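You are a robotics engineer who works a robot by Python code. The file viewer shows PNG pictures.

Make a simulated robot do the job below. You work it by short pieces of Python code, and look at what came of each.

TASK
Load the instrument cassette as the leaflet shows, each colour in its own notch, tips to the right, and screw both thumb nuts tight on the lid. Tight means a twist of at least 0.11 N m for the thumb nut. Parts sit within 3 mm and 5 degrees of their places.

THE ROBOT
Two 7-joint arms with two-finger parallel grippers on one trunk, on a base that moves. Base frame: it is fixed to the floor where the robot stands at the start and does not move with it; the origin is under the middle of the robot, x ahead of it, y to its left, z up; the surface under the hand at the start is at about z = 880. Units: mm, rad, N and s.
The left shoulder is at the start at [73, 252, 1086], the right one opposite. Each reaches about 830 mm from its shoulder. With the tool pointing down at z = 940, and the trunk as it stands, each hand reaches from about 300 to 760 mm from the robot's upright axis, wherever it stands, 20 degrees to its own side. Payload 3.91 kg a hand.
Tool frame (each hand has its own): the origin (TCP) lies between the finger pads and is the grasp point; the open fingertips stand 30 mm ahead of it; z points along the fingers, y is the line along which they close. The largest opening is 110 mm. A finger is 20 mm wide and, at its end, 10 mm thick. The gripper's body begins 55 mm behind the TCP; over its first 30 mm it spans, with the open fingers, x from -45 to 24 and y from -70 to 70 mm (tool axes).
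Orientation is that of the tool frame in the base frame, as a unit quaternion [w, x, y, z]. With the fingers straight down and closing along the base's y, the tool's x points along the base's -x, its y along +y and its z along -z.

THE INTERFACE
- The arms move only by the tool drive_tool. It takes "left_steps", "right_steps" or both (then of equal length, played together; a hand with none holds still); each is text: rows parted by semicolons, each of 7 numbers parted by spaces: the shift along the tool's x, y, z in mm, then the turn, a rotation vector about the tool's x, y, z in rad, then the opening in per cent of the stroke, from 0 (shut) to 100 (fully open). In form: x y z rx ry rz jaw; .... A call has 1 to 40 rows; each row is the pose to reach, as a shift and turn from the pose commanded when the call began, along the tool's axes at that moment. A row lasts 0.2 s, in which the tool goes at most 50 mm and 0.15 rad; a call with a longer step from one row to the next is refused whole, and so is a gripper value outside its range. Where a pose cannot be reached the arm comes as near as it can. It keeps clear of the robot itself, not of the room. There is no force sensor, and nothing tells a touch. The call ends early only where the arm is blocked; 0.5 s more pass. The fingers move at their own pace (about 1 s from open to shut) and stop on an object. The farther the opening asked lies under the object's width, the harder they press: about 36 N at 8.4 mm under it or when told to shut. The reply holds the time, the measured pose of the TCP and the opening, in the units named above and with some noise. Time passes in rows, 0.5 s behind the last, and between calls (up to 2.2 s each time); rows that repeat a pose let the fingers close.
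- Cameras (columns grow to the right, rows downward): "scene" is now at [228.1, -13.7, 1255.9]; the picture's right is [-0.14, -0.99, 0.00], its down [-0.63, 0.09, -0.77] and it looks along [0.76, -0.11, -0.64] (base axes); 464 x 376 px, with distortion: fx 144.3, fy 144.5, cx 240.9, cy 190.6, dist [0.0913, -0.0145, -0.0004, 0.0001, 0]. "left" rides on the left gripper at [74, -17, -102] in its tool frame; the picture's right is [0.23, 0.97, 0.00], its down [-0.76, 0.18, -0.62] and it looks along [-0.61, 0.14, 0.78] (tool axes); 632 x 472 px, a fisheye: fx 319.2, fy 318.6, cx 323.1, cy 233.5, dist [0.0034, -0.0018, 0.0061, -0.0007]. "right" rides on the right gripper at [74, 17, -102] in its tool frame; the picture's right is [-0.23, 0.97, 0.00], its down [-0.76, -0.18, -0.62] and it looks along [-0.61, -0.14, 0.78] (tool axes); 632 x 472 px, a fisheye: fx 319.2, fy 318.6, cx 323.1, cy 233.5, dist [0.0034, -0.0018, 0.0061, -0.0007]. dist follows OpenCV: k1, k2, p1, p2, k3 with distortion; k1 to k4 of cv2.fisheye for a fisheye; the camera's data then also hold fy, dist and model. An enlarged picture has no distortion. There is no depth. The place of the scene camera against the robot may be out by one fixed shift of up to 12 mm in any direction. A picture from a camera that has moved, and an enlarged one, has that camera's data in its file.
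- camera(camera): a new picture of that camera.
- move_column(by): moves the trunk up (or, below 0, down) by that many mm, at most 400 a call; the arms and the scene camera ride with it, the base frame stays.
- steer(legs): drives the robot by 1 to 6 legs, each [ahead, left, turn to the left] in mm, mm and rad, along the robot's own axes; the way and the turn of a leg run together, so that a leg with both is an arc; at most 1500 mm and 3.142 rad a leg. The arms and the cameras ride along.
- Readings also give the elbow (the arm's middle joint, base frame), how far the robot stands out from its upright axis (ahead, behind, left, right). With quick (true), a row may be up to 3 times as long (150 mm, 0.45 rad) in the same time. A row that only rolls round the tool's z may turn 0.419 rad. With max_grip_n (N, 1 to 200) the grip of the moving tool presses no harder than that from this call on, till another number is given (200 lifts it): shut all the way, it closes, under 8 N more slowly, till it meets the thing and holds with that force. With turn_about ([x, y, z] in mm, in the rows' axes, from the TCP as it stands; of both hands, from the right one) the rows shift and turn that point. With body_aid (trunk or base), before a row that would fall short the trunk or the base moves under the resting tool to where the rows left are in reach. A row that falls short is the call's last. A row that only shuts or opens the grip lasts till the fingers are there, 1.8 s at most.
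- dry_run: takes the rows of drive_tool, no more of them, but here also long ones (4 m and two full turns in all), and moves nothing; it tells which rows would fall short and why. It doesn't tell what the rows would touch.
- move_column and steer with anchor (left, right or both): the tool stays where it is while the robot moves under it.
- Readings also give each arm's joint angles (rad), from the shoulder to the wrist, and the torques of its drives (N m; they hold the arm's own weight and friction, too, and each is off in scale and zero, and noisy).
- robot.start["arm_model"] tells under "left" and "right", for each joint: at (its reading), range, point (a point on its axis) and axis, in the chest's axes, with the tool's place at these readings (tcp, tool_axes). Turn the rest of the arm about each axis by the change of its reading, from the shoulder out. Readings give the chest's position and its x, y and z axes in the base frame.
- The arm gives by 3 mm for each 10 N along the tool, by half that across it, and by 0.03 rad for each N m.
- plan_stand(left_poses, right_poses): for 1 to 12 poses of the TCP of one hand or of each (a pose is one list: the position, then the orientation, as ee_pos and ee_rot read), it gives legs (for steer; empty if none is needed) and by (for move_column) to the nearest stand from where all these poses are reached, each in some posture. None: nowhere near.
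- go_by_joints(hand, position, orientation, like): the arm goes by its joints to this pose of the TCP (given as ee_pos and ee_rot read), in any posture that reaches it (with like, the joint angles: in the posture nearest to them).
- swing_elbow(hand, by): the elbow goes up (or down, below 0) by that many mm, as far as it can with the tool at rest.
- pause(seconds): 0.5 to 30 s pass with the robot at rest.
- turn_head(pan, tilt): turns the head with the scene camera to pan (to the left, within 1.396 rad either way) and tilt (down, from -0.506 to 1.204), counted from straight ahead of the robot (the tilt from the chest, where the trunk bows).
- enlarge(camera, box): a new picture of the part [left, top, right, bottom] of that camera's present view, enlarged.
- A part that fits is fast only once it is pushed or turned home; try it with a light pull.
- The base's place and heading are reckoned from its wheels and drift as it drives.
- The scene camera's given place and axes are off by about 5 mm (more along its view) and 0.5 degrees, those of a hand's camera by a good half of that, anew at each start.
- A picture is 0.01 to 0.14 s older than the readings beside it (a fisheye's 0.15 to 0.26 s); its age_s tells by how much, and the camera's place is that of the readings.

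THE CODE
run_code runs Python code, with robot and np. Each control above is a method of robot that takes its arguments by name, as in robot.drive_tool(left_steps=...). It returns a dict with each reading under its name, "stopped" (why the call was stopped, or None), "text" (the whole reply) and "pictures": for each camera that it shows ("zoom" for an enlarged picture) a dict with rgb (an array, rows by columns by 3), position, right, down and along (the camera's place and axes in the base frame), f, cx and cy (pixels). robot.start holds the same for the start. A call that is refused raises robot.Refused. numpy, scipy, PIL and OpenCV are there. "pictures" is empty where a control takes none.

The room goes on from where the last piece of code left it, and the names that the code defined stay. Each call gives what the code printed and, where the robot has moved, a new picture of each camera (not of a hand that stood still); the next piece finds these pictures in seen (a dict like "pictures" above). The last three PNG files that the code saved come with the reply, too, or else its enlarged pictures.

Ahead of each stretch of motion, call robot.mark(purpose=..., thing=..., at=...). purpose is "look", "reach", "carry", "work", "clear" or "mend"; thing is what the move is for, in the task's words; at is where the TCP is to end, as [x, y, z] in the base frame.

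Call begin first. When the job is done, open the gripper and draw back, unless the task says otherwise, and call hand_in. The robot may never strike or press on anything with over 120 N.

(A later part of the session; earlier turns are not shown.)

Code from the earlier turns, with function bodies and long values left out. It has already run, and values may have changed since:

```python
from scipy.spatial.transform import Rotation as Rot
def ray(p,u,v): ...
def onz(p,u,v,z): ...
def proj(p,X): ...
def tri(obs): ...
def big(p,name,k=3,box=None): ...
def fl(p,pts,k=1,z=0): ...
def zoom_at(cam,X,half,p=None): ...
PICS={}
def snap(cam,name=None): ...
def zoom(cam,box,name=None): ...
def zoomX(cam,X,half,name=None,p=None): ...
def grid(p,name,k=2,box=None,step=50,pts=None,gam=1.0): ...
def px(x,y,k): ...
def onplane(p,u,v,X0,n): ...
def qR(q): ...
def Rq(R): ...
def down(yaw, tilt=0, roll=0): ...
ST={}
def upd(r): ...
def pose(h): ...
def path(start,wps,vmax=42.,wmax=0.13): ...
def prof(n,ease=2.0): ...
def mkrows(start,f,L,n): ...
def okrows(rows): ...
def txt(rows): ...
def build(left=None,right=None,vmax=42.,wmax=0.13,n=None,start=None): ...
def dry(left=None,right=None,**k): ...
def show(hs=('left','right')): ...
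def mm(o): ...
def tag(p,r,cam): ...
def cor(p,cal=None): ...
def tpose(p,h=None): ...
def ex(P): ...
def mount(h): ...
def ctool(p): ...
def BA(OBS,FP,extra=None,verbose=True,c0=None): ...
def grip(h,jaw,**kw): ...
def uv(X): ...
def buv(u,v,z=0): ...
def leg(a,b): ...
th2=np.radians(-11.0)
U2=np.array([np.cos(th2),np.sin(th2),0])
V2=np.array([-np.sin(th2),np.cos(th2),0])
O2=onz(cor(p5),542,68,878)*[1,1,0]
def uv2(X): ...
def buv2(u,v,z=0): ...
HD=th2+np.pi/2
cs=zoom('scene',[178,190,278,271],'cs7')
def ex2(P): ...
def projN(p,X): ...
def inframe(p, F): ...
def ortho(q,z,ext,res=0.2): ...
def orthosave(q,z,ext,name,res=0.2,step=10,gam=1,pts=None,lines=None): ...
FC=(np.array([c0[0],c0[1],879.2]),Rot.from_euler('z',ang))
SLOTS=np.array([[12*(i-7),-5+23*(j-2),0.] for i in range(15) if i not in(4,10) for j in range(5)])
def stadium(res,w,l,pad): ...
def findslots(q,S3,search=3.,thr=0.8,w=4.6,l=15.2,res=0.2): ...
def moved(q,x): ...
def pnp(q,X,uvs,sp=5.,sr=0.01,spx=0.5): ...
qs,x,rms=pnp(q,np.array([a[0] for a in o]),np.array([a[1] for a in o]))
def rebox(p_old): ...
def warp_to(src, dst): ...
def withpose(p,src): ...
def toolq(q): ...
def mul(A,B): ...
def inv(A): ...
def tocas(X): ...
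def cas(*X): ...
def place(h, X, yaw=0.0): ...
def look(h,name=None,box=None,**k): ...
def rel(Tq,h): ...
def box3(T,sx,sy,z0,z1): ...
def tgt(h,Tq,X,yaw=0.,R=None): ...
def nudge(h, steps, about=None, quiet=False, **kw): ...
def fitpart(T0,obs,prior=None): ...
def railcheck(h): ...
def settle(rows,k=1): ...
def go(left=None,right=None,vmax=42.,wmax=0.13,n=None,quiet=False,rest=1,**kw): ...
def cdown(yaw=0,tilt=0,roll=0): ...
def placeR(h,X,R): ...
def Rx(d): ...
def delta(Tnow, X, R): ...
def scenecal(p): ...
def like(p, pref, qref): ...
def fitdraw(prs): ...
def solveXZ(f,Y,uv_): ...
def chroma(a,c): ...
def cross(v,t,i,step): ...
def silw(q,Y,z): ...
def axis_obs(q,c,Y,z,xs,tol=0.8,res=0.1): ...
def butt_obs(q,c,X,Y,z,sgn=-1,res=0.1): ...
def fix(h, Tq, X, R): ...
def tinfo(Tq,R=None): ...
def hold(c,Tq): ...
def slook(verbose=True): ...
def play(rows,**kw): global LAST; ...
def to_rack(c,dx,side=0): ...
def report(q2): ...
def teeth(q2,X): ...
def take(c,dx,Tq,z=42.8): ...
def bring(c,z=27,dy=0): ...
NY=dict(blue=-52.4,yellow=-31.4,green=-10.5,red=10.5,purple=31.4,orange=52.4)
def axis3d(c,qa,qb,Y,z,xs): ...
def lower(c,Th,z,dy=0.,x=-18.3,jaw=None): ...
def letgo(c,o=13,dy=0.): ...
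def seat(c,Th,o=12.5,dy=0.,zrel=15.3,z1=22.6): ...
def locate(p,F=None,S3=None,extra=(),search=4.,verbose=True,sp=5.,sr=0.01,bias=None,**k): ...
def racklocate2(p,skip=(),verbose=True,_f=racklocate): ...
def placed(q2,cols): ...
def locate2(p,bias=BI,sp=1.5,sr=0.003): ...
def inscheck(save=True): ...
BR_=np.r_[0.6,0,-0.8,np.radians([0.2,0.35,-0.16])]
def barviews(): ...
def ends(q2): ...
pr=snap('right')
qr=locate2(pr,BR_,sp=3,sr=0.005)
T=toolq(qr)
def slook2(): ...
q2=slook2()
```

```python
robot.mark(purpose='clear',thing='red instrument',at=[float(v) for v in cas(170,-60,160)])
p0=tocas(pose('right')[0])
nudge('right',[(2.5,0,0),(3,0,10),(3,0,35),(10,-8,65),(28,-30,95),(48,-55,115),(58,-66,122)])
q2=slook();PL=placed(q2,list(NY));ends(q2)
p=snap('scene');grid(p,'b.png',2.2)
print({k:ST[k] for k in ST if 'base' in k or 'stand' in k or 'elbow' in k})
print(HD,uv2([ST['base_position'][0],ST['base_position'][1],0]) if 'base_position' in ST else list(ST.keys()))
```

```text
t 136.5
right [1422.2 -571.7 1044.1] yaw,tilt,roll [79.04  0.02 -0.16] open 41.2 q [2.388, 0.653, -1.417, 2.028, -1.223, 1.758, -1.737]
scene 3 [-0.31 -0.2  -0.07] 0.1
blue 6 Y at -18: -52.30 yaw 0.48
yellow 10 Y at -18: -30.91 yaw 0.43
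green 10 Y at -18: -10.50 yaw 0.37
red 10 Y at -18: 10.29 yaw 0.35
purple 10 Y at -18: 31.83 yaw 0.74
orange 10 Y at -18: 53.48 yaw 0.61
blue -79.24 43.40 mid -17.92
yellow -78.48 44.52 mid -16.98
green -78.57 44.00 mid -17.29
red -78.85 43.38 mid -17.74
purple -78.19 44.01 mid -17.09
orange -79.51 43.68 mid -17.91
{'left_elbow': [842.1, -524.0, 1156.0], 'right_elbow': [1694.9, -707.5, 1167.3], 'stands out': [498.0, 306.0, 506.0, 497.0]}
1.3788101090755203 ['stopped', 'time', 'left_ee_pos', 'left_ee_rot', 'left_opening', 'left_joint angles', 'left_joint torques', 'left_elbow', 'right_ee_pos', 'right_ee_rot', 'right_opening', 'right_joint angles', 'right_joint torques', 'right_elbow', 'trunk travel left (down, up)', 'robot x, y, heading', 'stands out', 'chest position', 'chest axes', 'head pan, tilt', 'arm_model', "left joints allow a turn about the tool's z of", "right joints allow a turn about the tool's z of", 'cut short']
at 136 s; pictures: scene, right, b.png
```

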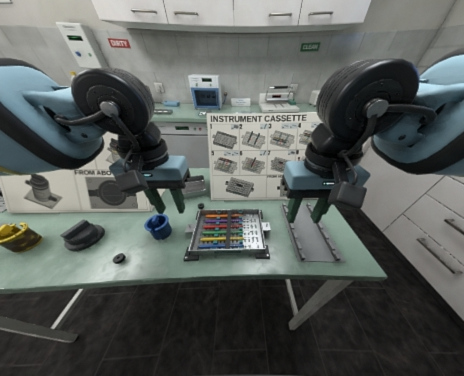

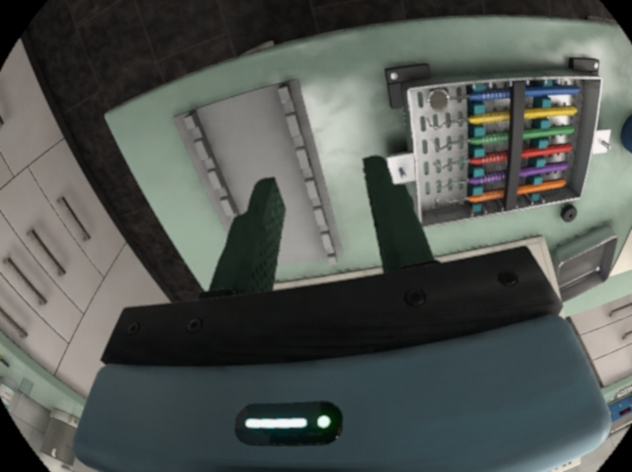

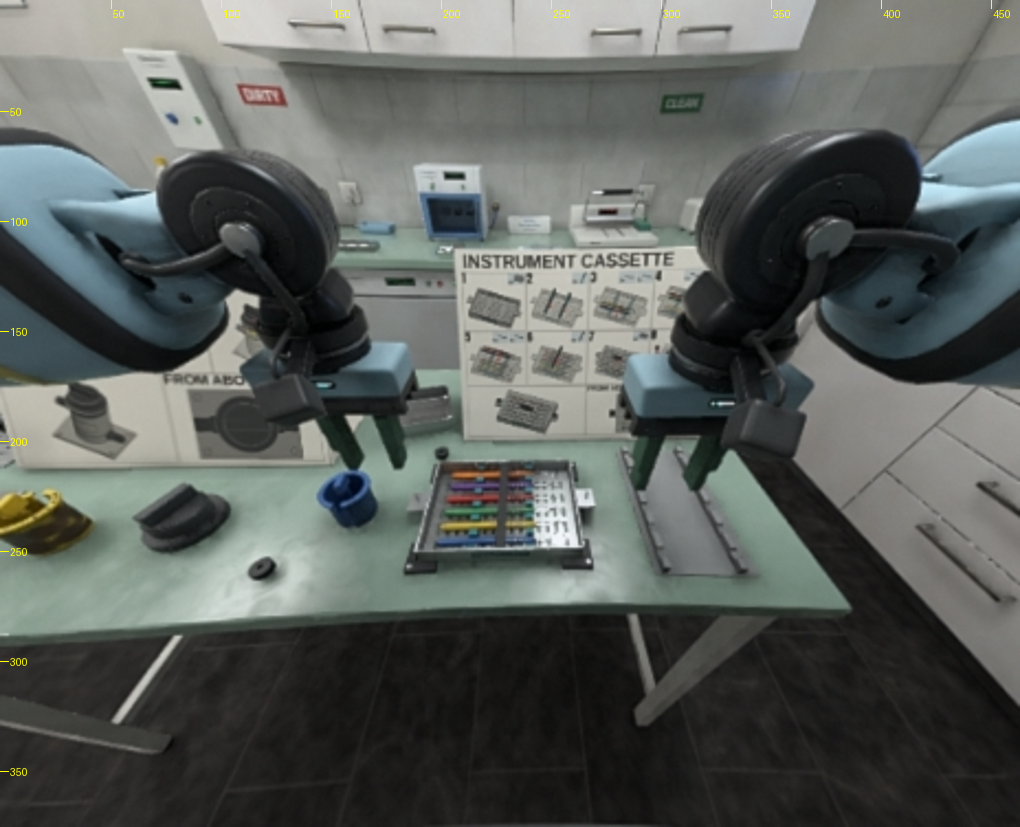

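```python
print(list(PICS.keys()))
b=ST['robot x, y, heading'];print(b,uv2([b[0],b[1],0]),O2,U2,V2)
Pg=buv2(160,306,920);Rg=cdown(0)
def qq(R):
    x=R.as_quat();return [float(x[3]),float(x[0]),float(x[1]),float(x[2])]
r=robot.plan_stand(left_poses=[[*map(float,Pg),*qq(Rg)],[*map(float,Pg+[0,0,140]),*qq(Rg)]]);print(r['text'])
for k,p in PICS.items():
    print(k,p['cam'],np.round(uv2(p['position'])),np.round([np.array(p['along'])@U2,np.array(p['along'])@V2],2),round(p['f']))
```

```text
['r0B', 'l0B', 's0B', 's0A', 's0T', 'l0A', 'l1', 'r1', 'l1z', 'r1z', 's1z', 'l1zb', 'r1zb', 'l2z', 'r2z', 'l3z', 'r3z', 'r4', 's5', 'r5', 'l5', 's6', 's7', 'lf1', 'lf2', 'lf3', 'l7', 'r7', 'cs7', 'cl7', 'cr7', 'l7rail', 'r7rail', 'l8', 'l9', 'l10', 'r10', 'r10b', 'si', 'ri', 'rfing', 'sc9', 'sb', 'lb', 'ri1', 'ri2', 'ri3', 'bar1', 'bar2', 'bar3']
[1201.7, -949.1, 1.356] [ 996.56 -351.44    0.  ] [ 290.51 -413.97    0.  ] [ 0.98 -0.19  0.  ] [0.19 0.98 0.  ]
legs: [[225.0, 300.0, 0.0]]
by: 0.0
r0B right [ -85.  262. 1180.] [ 0.62 -0.02] 1026
l0B left [ -76.  563. 1200.] [0.57 0.25] 379
s0B scene [-129.  380. 1281.] [0.9  0.03] 713
s0A scene [-129.  380. 1281.] [0.9  0.03] 894
s0T scene [-129.  380. 1281.] [0.9  0.03] 488
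l0A left [ -76.  563. 1200.] [0.57 0.25] 1534
l1 left [ 201.  461. 1053.] [0.78 0.2 ] 319
r1 right [  -4.  230. 1074.] [0.12 0.61] 319
l1z left [ 201.  461. 1053.] [0.78 0.2 ] 779
r1z right [  -4.  230. 1074.] [0.12 0.61] 789
s1z scene [-129.  379. 1282.] [0.9  0.03] 385
l1zb left [ 201.  461. 1053.] [0.78 0.2 ] 779
r1zb right [  -4.  230. 1074.] [0.12 0.61] 789
l2z left [225. 460. 992.] [0.78 0.19] 562
r2z right [   3.  231. 1013.] [0.12 0.62] 572
l3z left [224. 460. 992.] [0.78 0.19] 562
r3z right [   3.  231. 1012.] [0.12 0.62] 572
r4 right [ -39.  281. 1132.] [ 0.63 -0.03] 319
s5 scene [  59. -129. 1282.] [0.16 0.89] 144
r5 right [ 176.  -61. 1130.] [0.16 0.61] 319
l5 left [ -88.  -60. 1108.] [-0.12  0.79] 319
s6 scene [ 140. -217. 1266.] [0.81 0.13] 144
s7 scene [ 999. -123. 1256.] [0.02 0.77] 144
lf1 scene [ 999. -123. 1256.] [0.02 0.77] 887
lf2 scene [ 999. -123. 1256.] [0.02 0.77] 908
lf3 scene [ 999. -123. 1256.] [0.02 0.77] 651
l7 left [ 868.  -45. 1108.] [-0.13  0.79] 319
r7 right [1132.  -47. 1131.] [0.16 0.61] 319
cs7 scene [ 999. -123. 1256.] [0.02 0.77] 678
cl7 left [ 868.  -45. 1108.] [-0.13  0.79] 436
cr7 right [1132.  -47. 1131.] [0.16 0.61] 439
l7rail left [ 868.  -45. 1108.] [-0.13  0.79] 1086
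r7rail right [1132.  -47. 1131.] [0.16 0.61] 1124
l8 left [ 953.   20. 1031.] [-0.13  0.79] 367
l9 left [ 952.   19. 1013.] [-0.14  0.81] 367
l10 left [ 952.   19. 1008.] [-0.14  0.81] 367
r10 right [1131.  -47. 1131.] [0.16 0.61] 1432
r10b right [1131.  -47. 1131.] [0.16 0.61] 488
si scene [ 999. -123. 1256.] [0.02 0.77] 752
ri right [ 990.   50. 1015.] [0.14 0.61] 495
rfing right [ 990.   50. 1015.] [0.14 0.61] 1056
sc9 scene [ 999. -123. 1256.] [0.02 0.77] 678
sb scene [ 999. -123. 1256.] [0.02 0.77] 708
lb left [ 816.  -27. 1115.] [-0.14  0.75] 911
ri1 right [1078.  167. 1051.] [ 0.6  -0.14] 367
ri2 right [1076.  168. 1023.] [ 0.61 -0.15] 367
ri3 right [1076.  168. 1024.] [ 0.61 -0.15] 367
bar1 left [ 673.   30. 1074.] [-0.16  0.68] 588
bar2 left [ 677.   38. 1014.] [-0.16  0.6 ] 545
bar3 left [ 675.   38. 1012.] [-0.16  0.6 ] 1102
at 136 s; pictures: scene
```

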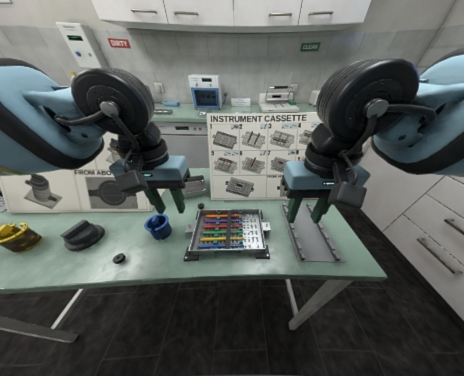

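```python
grid(PICS['s5'],'a.png',2.2);grid(PICS['s0T'],'b.png',2.2);grid(PICS['r1z'],'c.png',1.6)
```

```text
at 136 s; pictures: a.png, b.png, c.png
```

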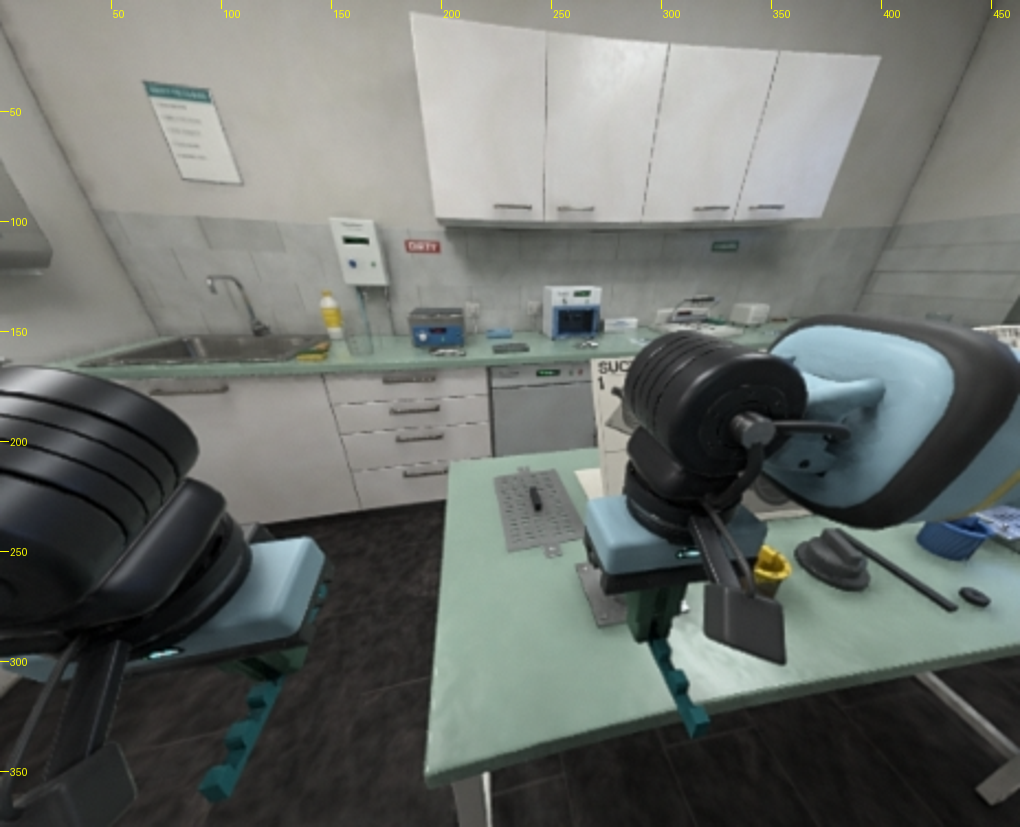

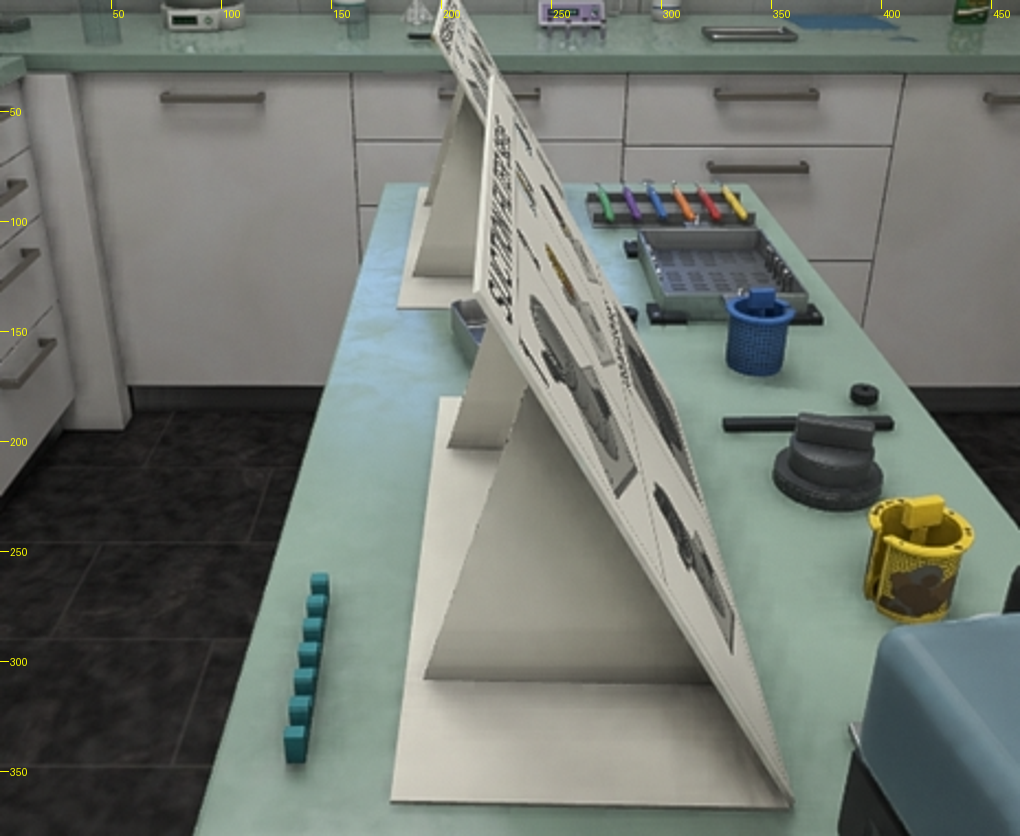

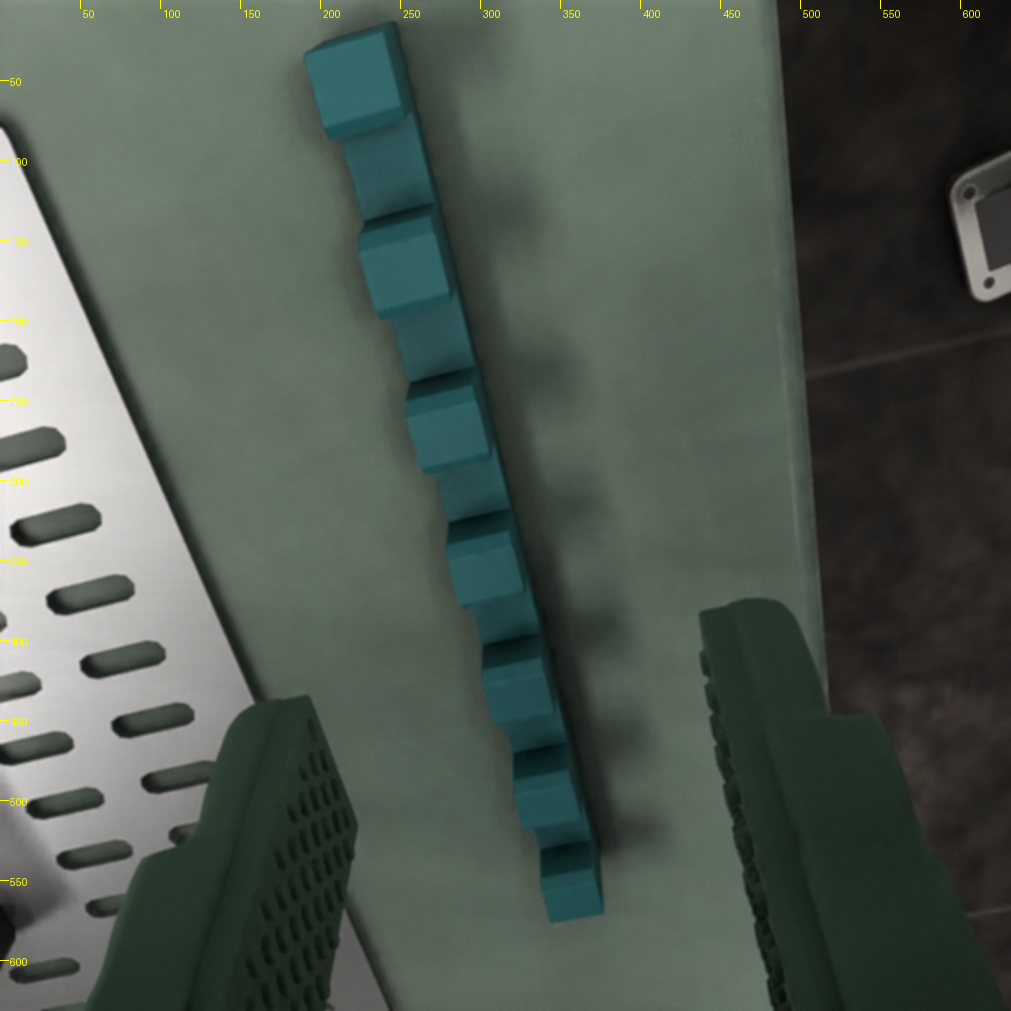

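```python
b=ST['robot x, y, heading'];B_CAS=list(b)
T_=buv2(385,-343)
L=leg(np.array(b),np.array([T_[0],T_[1],1.368]));print(L)
robot.mark(purpose='reach',thing='lid',at=[float(v) for v in buv2(160,306,920)])
r=robot.steer(legs=[L]);upd(r);print(r['text'])
p=snap('scene','s20');grid(p,'a.png',2.2)
```

```text
[-1.8416975962794686, 611.6161757342545, 0.01200000000000001]
time: 142.2
left_ee_pos: [515.8, -354.2, 1035.0]
left_ee_rot: [-0.001, -0.641, 0.767, -0.001]
left_opening: 35.1
left_joint angles: [2.342, 0.684, -1.422, 1.932, -1.288, 1.78, -1.836]
left_joint torques: [12.04, -0.73, 6.07, -2.1, 0.08, 0.0, 0.0]
left_elbow: [224.0, -407.9, 1152.6]
right_ee_pos: [800.6, -447.0, 1042.6]
right_ee_rot: [0.001, -0.643, 0.766, -0.001]
right_opening: 41.2
right_joint angles: [2.388, 0.651, -1.419, 2.025, -1.223, 1.758, -1.738]
right_joint torques: [15.56, 0.02, 6.87, -2.29, 0.02, 0.13, -0.1]
right_elbow: [1076.5, -573.9, 1169.3]
trunk travel left (down, up): [-349.0, 165.0]
robot x, y, heading: [588.8, -830.4, 1.374]
stands out: [498.0, 306.0, 506.0, 496.0]
chest position: [597.7, -771.7, 1096.8]
chest axes: [[0.1658, 0.8427, -0.5123], [-0.9812, 0.1928, -0.0003], [0.0985, 0.5027, 0.8588]]
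head pan, tilt: [-0.002, 0.698]
at 142 s; pictures: scene, right, left, a.png
```

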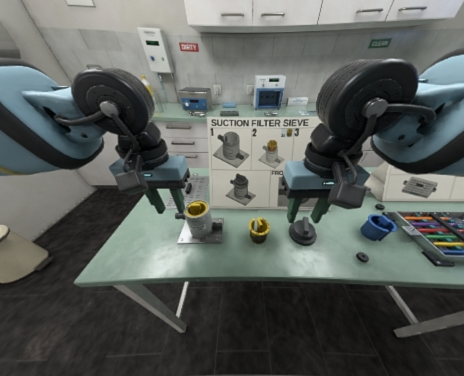

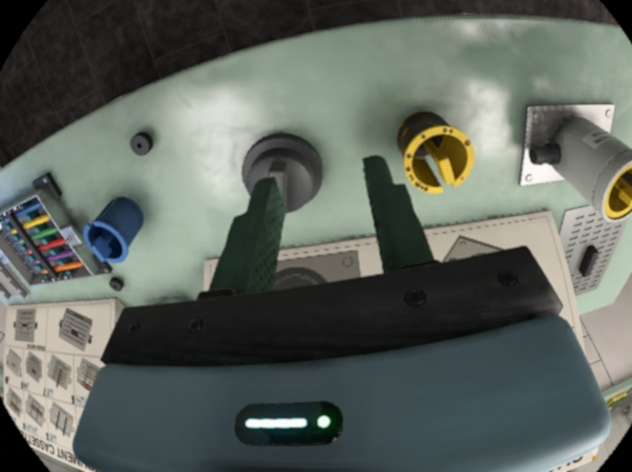

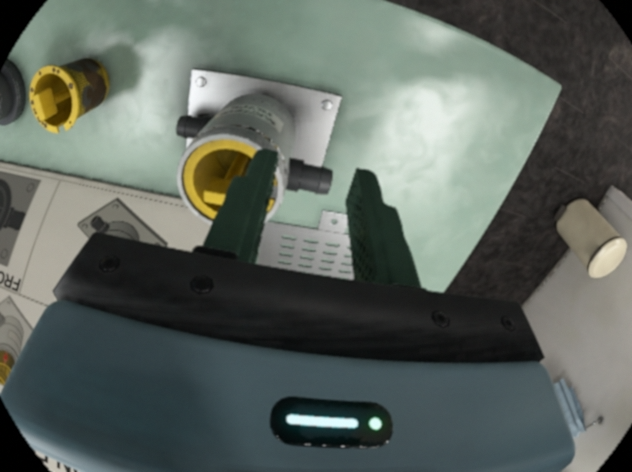

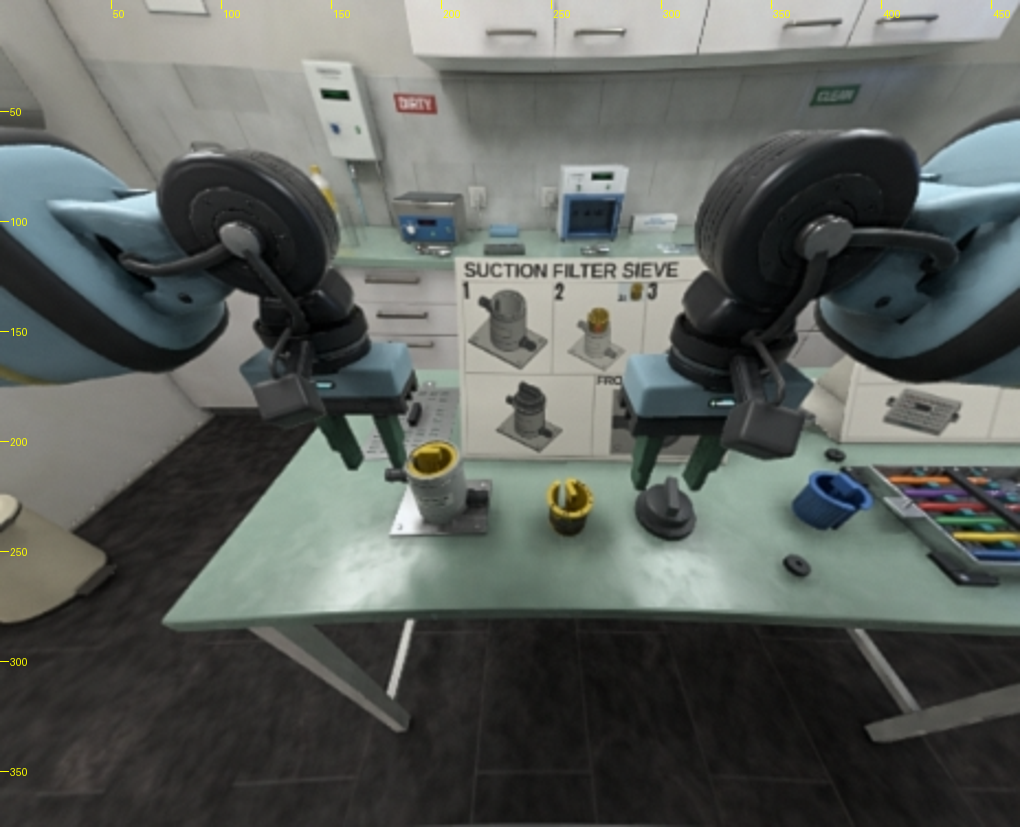

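```python
zs=zoom('scene',[160,165,230,222],'s20z');grid(zs,'a.png',2.2)
zr=zoom('right',[480,90,632,320],'r20z');grid(zr,'b.png',1.6)
zl=zoom('left',[160,70,400,290],'l20z');grid(zl,'c.png',1.6)
print(zr['rgb'].shape,zl['rgb'].shape,zs['rgb'].shape)
```

```text
(632, 632, 3) (632, 632, 3) (380, 464, 3)
at 142 s; pictures: a.png, b.png, c.png
```

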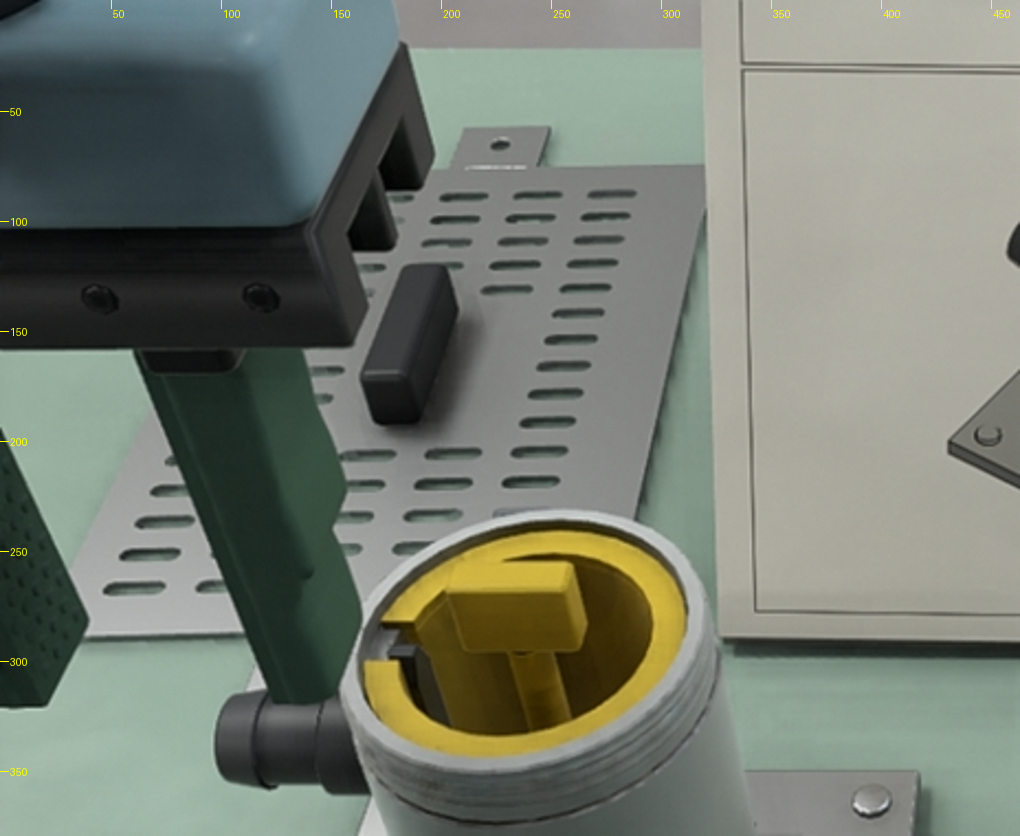

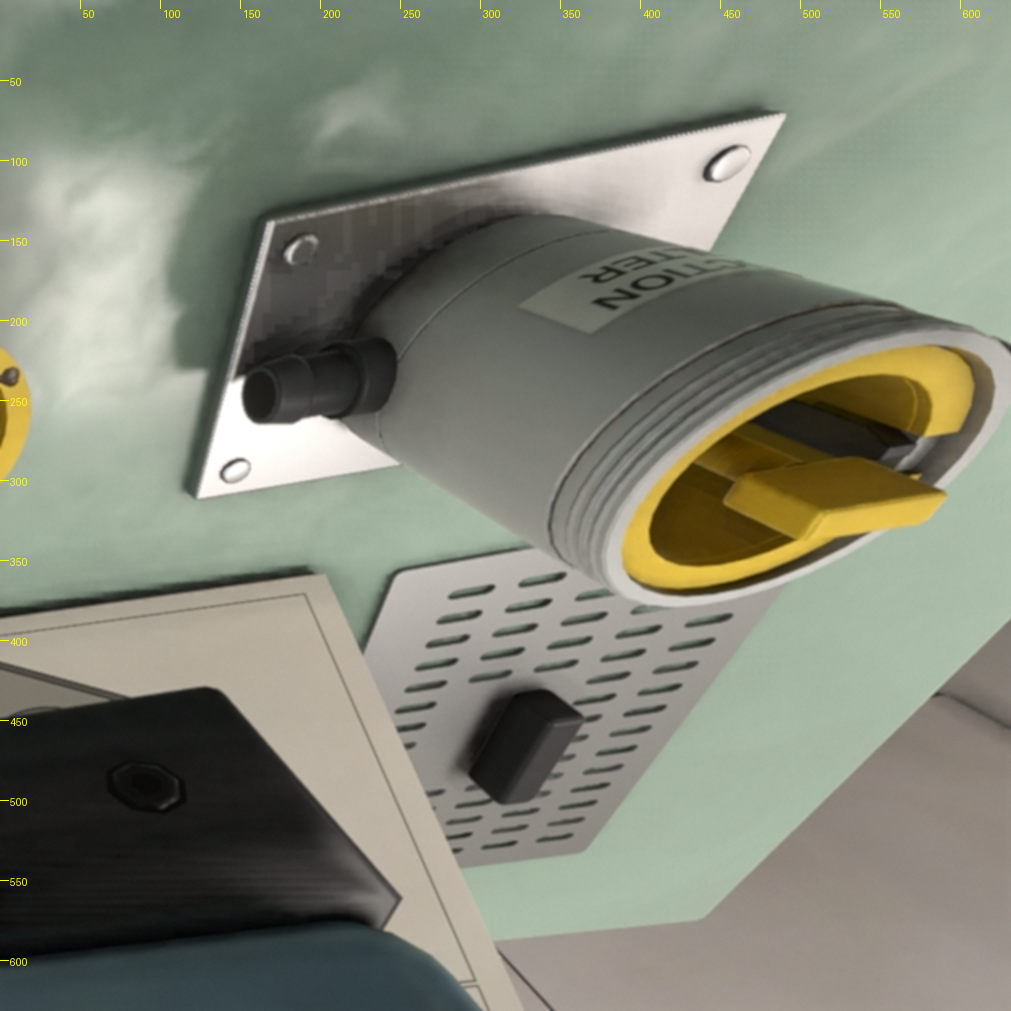

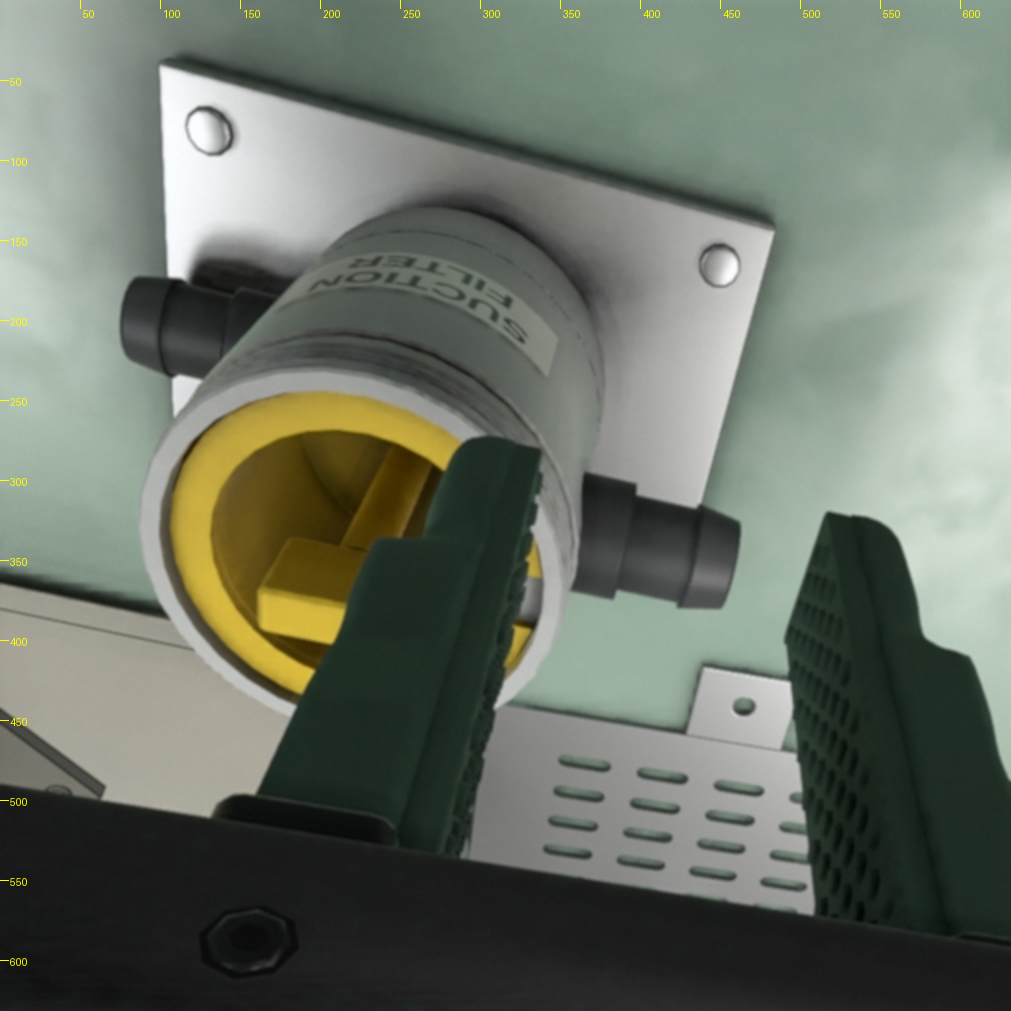

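```python
cS,cR,cL=cor(zs),cor(zr),cor(zl)
def T3(*o):
    X,res=tri(o);return np.round(uv2(X),1),res
print('tab right top',T3((cS,*px(572,577,2.2)),(cR,*px(812,525,1.6)),(cL,*px(259,610,1.6))))
print('tab left top',T3((cS,*px(450,577,2.2)),(cR,*px(935,490,1.6))))
print('rivet right far',T3((cS,*px(872,802,2.2)),(cR,*px(235,470,1.6))))
print('handle near top',T3((cS,*px(385,375,2.2)),(cR,*px(560,718,1.6))))
print('handle far top',T3((cS,*px(426,265,2.2)),(cR,*px(505,802,1.6))))
print('leaflet corner',T3((cS,*px(720,638,2.2)),(cR,*px(326,575,1.6))))
print('far hole',uv2(onz(cS,*px(500,144,2.2),879.5)),'near hole',uv2(onz(cL,*px(744,706,1.6),879.5)))
print('near right corner',uv2(onz(cR,*px(394,572,1.6),879.5)),'far right',uv2(onz(cS,*px(712,165,2.2),879.5)))
print('left near',uv2(onz(cS,*px(45,637,2.2),879.5)))
print('fingertips left',uv2(pose('left')[0]-[0,0,30.5]))
p=PICS['s20'];cp=cor(p)
print('leaflet top-left',[np.round(uv2(onz(cp,*px(457,259,2.2),z))) for z in(1080,1100,1120,1135)])
```

```text
tab right top (array([267.9, 133.5, 991.5]), array([4.8, 2.2, 2.7]))
tab left top (array([249.4, 130.8, 993.7]), array([5., 5.]))
rivet right far (array([310.5, 167. , 888.9]), array([4.1, 4.1]))
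handle near top (array([168.5, 300.1, 898.8]), array([5.3, 5.3]))
handle far top (array([164.4, 353.4, 895.6]), array([4.9, 4.9]))
leaflet corner (array([268.7, 217.6, 887.9]), array([3.8, 3.8]))
far hole [159.83 448.57 879.5 ] near hole [167.13 209.55 879.5 ]
near right corner [240.79 223.27 879.5 ] far right [230.19 436.4  879.5 ]
left near [100.2  231.45 879.5 ]
fingertips left [ 209.75  101.65 1004.5 ]
leaflet top-left [array([ 218.,  633., 1080.]), array([ 235.,  549., 1100.]), array([ 252.,  465., 1120.]), array([ 265.,  403., 1135.])]
at 142 s; pictures: none, as the robot has not moved
```

```python
yl=np.radians(1.8)+th2-FC[1].as_euler('xyz')[2]
Rg=cdown(yl);print(np.degrees(yl))
W=[(buv2(178,165,1040),Rg,32),(buv2(165,270,1020),Rg,30),(buv2(163.7,318,975),Rg,30),(buv2(163.7,322,948),Rg,30,20)]
dry(W+[(buv2(163.7,322,914),Rg,30)],None)
```

```text
2.1261860915322286
10 rows: every row is in reach
at 142 s; pictures: scene
```

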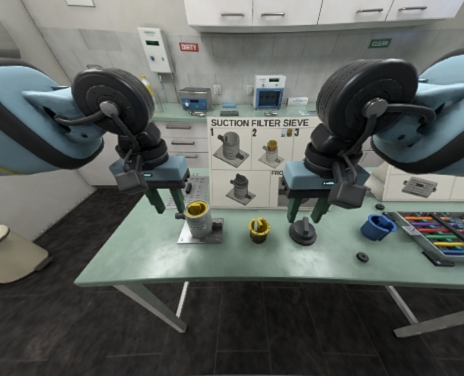

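```python
robot.mark(purpose='reach',thing='lid',at=[float(v) for v in buv2(163.7,322,914)])
go(left=W,rest=2)
pl=snap('left','lid1');grid(pl,'a.png',1.6)
print(uv2(pose('left')[0]),ST['left_elbow'])
print(SLOTS.shape,np.unique(SLOTS[:,0]),np.unique(SLOTS[:,1]))
```

```text
t 144.4 rows 11
left [ 515.8 -130.3  947.3] yaw,tilt,roll [80.67 -0.1   0.24] open 33.2 q [2.197, 0.354, -1.587, 0.906, -1.515, 1.641, -2.559]
[167.02 321.44 947.3 ] [331.8, -374.8, 1114.4]
(65, 3) [-84. -72. -60. -48. -24. -12.   0.  12.  24.  48.  60.  72.  84.] [-51.35 -28.35  -5.35  17.65  40.65]
at 144 s; pictures: scene, left, a.png
```

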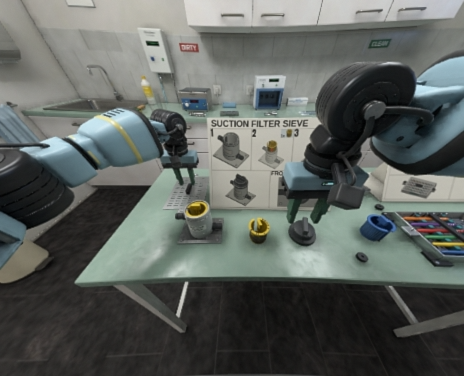

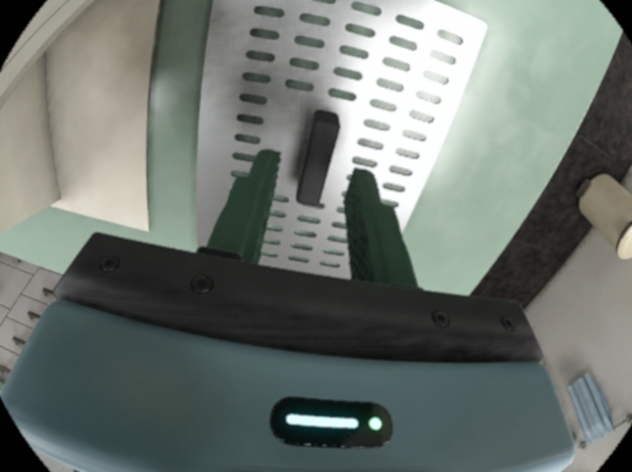

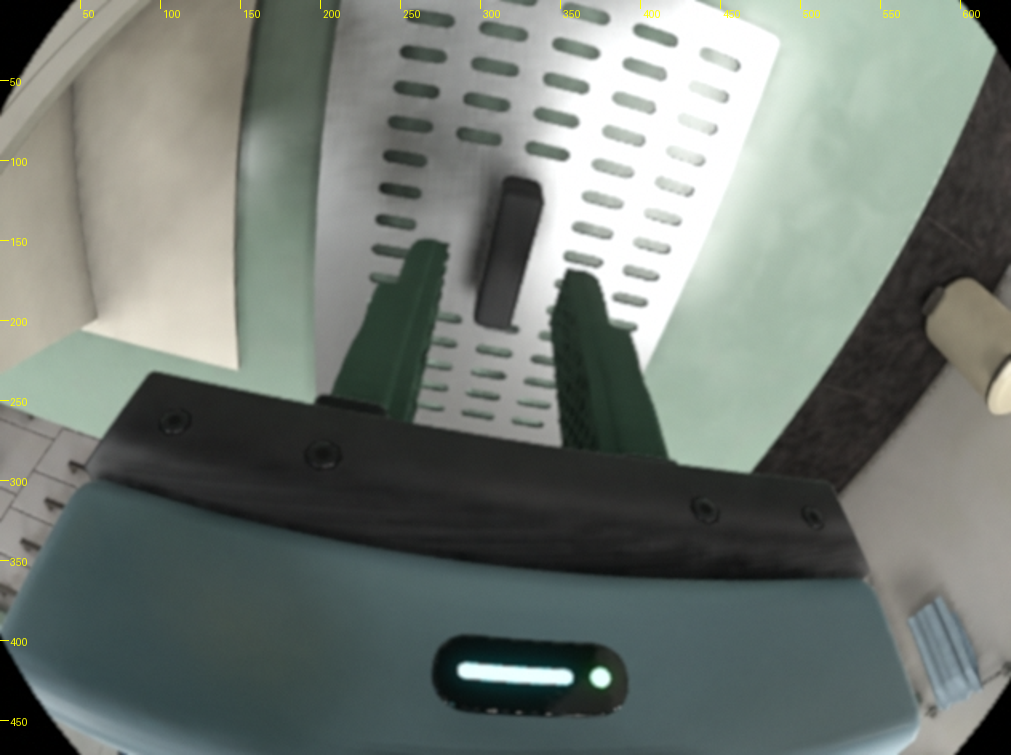

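```python
LS=np.array([[x,y,0.] for x in np.arange(-84,85,12.) for y in(-51.35,-28.35,-5.35,17.65,40.65) if not(abs(x)<30 and -10<y<20)])
FL=(buv2(164,322,879.5),Rot.from_euler('z',FC[1].as_euler('xyz')[2]+yl-np.pi/2))
zl=zoom('left',[170,0,510,290],'lid1z')
q0=inframe(cor(zl),FL)
orthosave(q0,0,(-125,125,-80,80),'a.png',res=0.22,pts=LS)
```

```text
at 144 s; pictures: a.png
```

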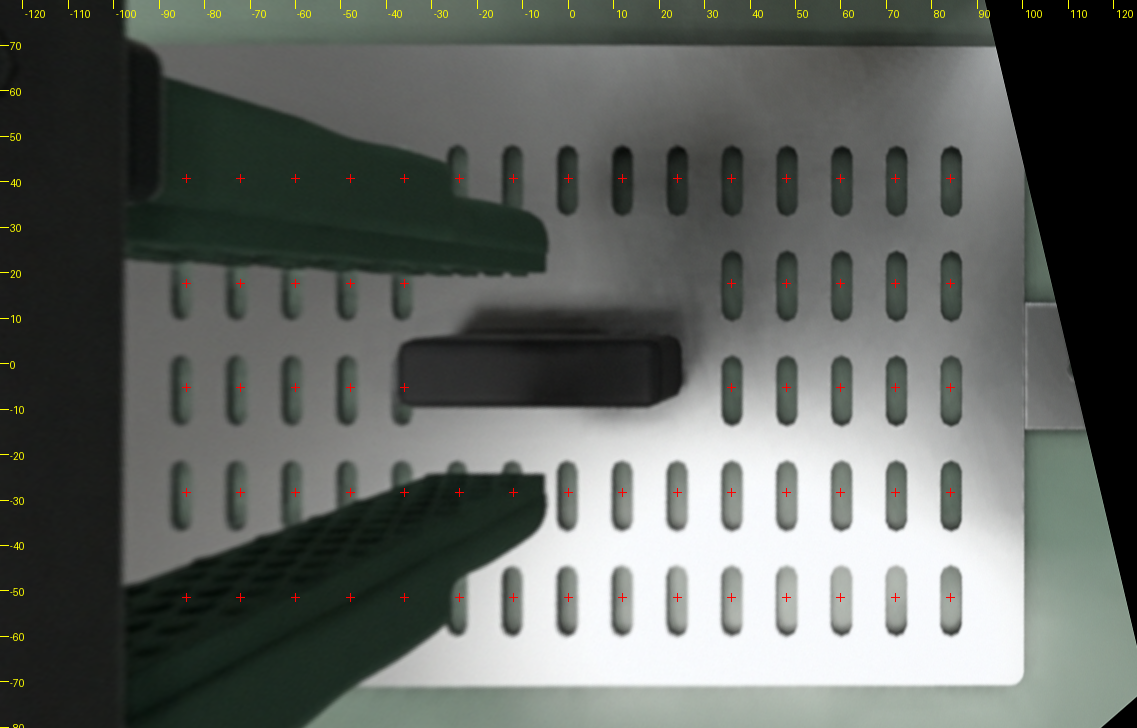

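```python
def fitgrid(q0,S3,sp=8.,sr=0.03,thr=0.85,searches=(4,1.6),verbose=True):
    q=q0
    for s_ in searches:
        o=findslots(q,S3,s_,thr=thr);X=np.array([a[0] for a in o]);uvs=np.array([a[1] for a in o])
        q,x,rms=pnp(q0,X,uvs,sp,sr)
    if verbose:print(q0['cam'],'n',len(o),'rms %.2f'%rms,x[:3],np.degrees(x[3:]))
    q['slots']=(X,uvs);return q
ql=fitgrid(q0,LS);T=toolq(ql);print(T[0],(T[1]*down(np.pi).inv()).as_rotvec(degrees=True))
orthosave(ql,17,(-50,50,-30,30),'a.png',res=0.1,step=5,gam=0.6)
orthosave(ql,0,(-50,120,-80,80),'b.png',res=0.18,step=5,gam=1)
```

```text
left n 41 rms 0.16 [-0.89 -0.74 -0.92] [ 0.38 -0.26  0.05]
[ 1.85  1.69 66.33] [ 0.18 -0.42 -0.17]
at 144 s; pictures: a.png, b.png
```

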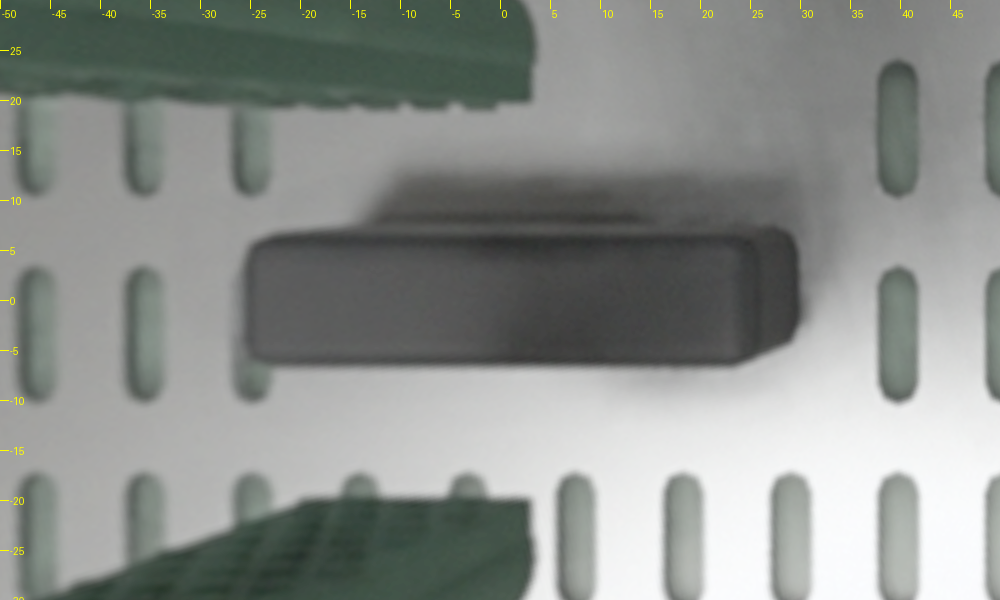

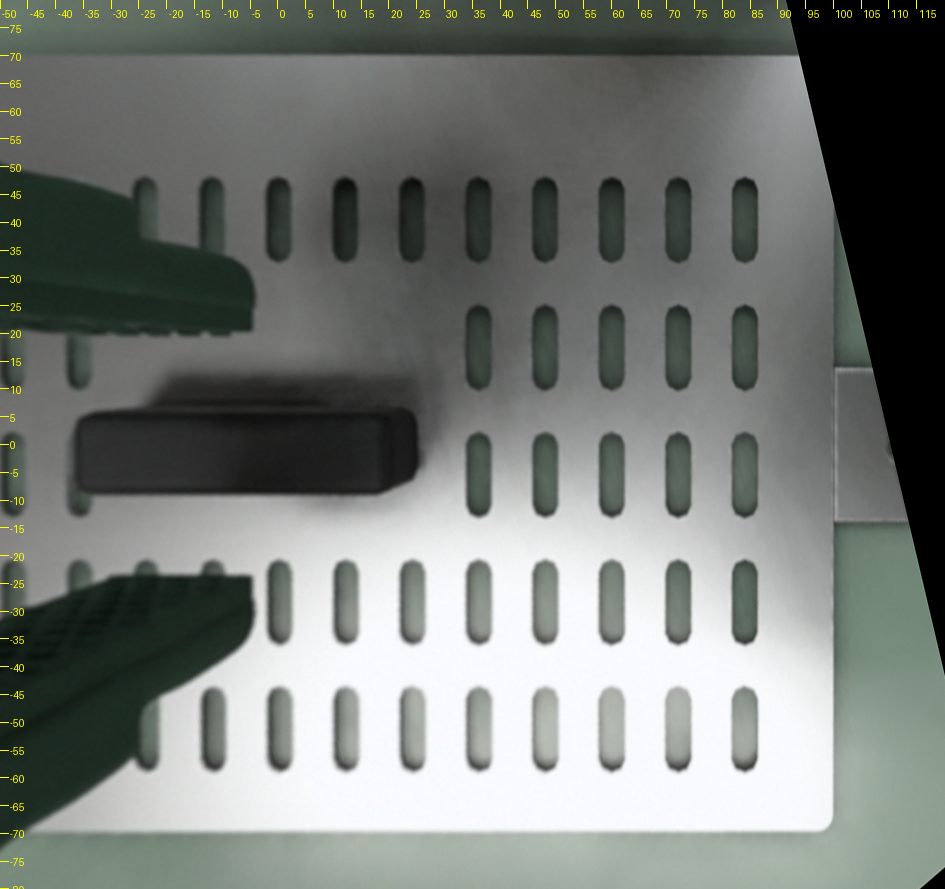

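```python
d=(FC[1].inv()*FL[1]).apply(np.array([0,0,33.8])-T[0]);print(d)
nudge('left',[(d[0],d[1],-12,0,0,0,27),(d[0],d[1],-25,0,0,0,23),(*d,0,0,0,20),(*d,0,0,0,20)],quiet=True)
zl=zoom('left',[170,0,510,290]);ql=fitgrid(inframe(cor(zl),FL),LS);T=toolq(ql);print(T[0],(T[1]*down(np.pi).inv()).as_rotvec(degrees=True))
if abs(T[0][1])<2 and abs(T[0][0])<3:
    grip('left',0,max_grip_n=200)
    zl=zoom('left',[170,0,510,290]);ql=fitgrid(inframe(cor(zl),FL),LS);T=toolq(ql);print(T[0],(T[1]*down(np.pi).inv()).as_rotvec(degrees=True))
```

```text
[ -1.76   1.79 -32.53]
left n 30 rms 0.23 [-0.42 -0.43 -1.22] [ 0.2  -0.31 -0.14]
[-0.94 -0.5  33.46] [ 0.03 -0.43 -0.18]
t 146.2
left [ 512.4 -126.8  913.8] yaw,tilt,roll [80.67 -0.1   0.24] open 13.3 q [2.147, 0.356, -1.597, 0.899, -1.534, 1.59, -2.567]
left n 33 rms 0.23 [-0.37  0.63 -1.26] [ 0.13 -0.33 -0.12]
[-0.92  0.33 33.49] [-0.01 -0.45 -0.15]
at 146 s; pictures: scene, left, 399_zoom.png, 401_zoom.png
```

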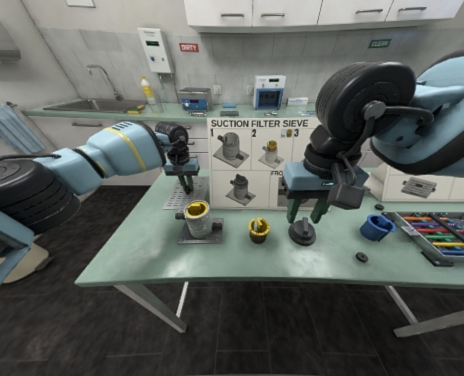

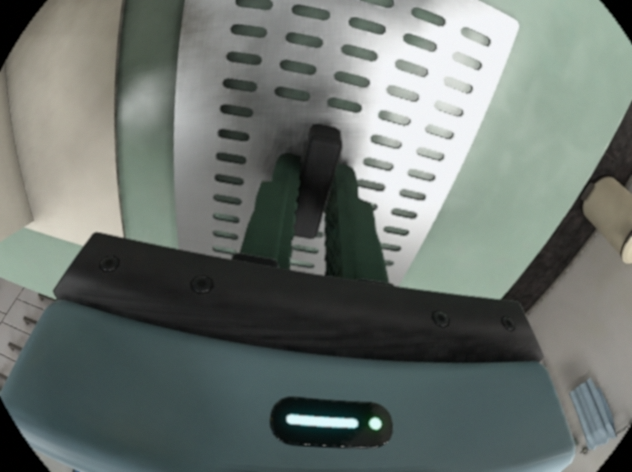

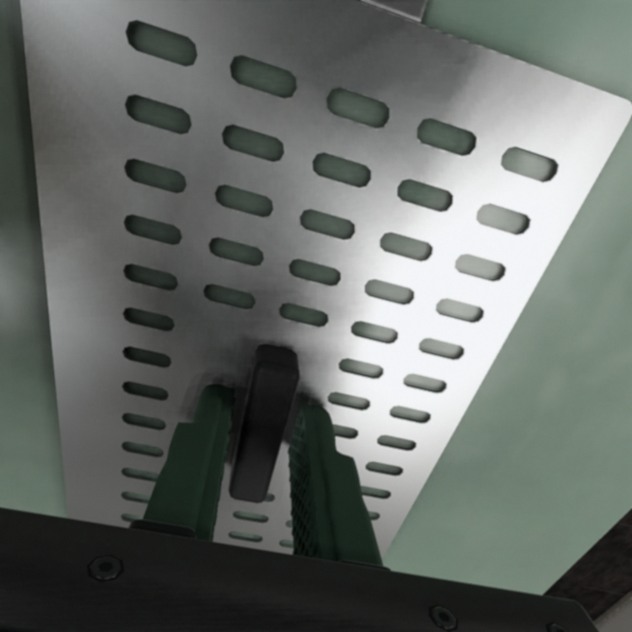

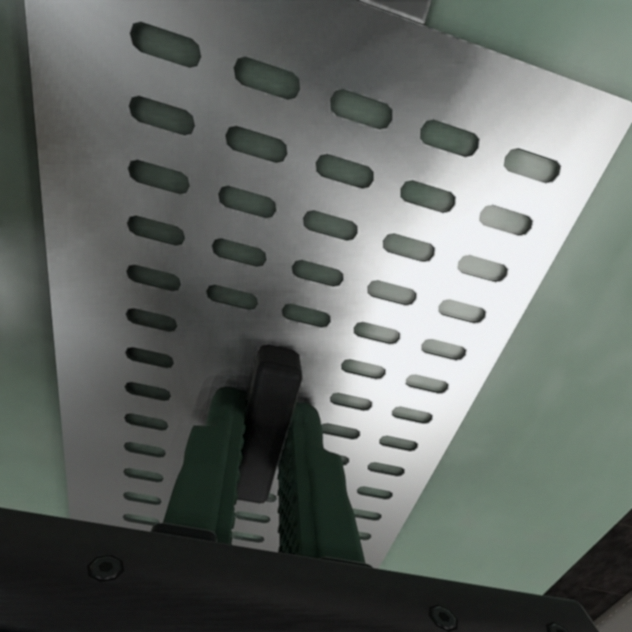

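```python
cp=cor(PICS['s7'])
print([np.round(uv2(onz(cp,*px(x,y,2.2),0))) for x,y in[(1015,715),(860,545),(760,450)]])
W=[(buv2(163,322,935),Rg,0,15),(buv2(152,305,1010),Rg,0),(buv2(155,240,1062),cdown(np.radians(18)),0),(buv2(195,160,1066),cdown(np.radians(58)),0),(buv2(257,125,1064),cdown(np.radians(90)),0)]
dry(W,None)
```

```text
[array([2352.,   84.,    0.]), array([2346.,  578.,    0.]), array([2274., 1113.,    0.])]
18 rows: every row is in reach
at 146 s; pictures: scene
```

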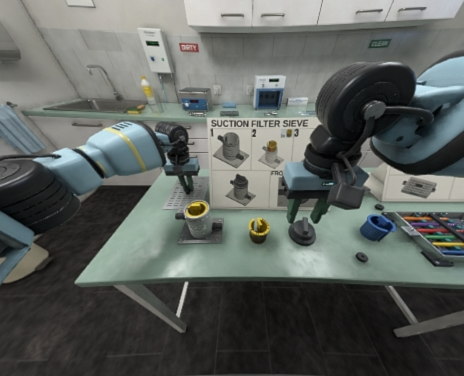

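```python
robot.mark(purpose='carry',thing='lid',at=[float(v) for v in cas(0,0,61)])
p0=pose('left')[0]
W[0]=(p0+[0,0,22],Rg,0,15)
go(left=W,rest=2)
print(uv2(pose('left')[0]))
def lidinhand():
    zl=zoom('left',[170,0,510,290]);c=cor(zl);P,R=pose('left')
    # lid frame predicted from the last in-hand pose
    Rl=R*TL[1].inv();F=(P-Rl.apply(TL[0]),Rl)
    q=fitgrid(inframe(c,F),LS,thr=0.7);T=toolq(q);print('tool in lid',T[0],(T[1]*down(np.pi).inv()).as_rotvec(degrees=True));return q,T
TL=T
try: q_,T_=lidinhand()
except Exception as e: print('fit failed',e)
```

```text
t 150.4 rows 20
left [ 566.7 -341.4 1066.6] yaw,tilt,roll [168.52  -0.34  -0.03] open 13.3 q [2.524, 0.527, -1.574, 1.749, -1.178, 1.698, -0.326]
[ 257.27  123.93 1066.6 ]
left n 17 rms 0.60 [ 0.88  1.29 -0.85] [-0.75  0.51  0.02]
tool in lid [-0.64  0.73 33.48] [-0.76  0.04 -0.03]
at 150 s; pictures: scene, left, 406_zoom.png
```

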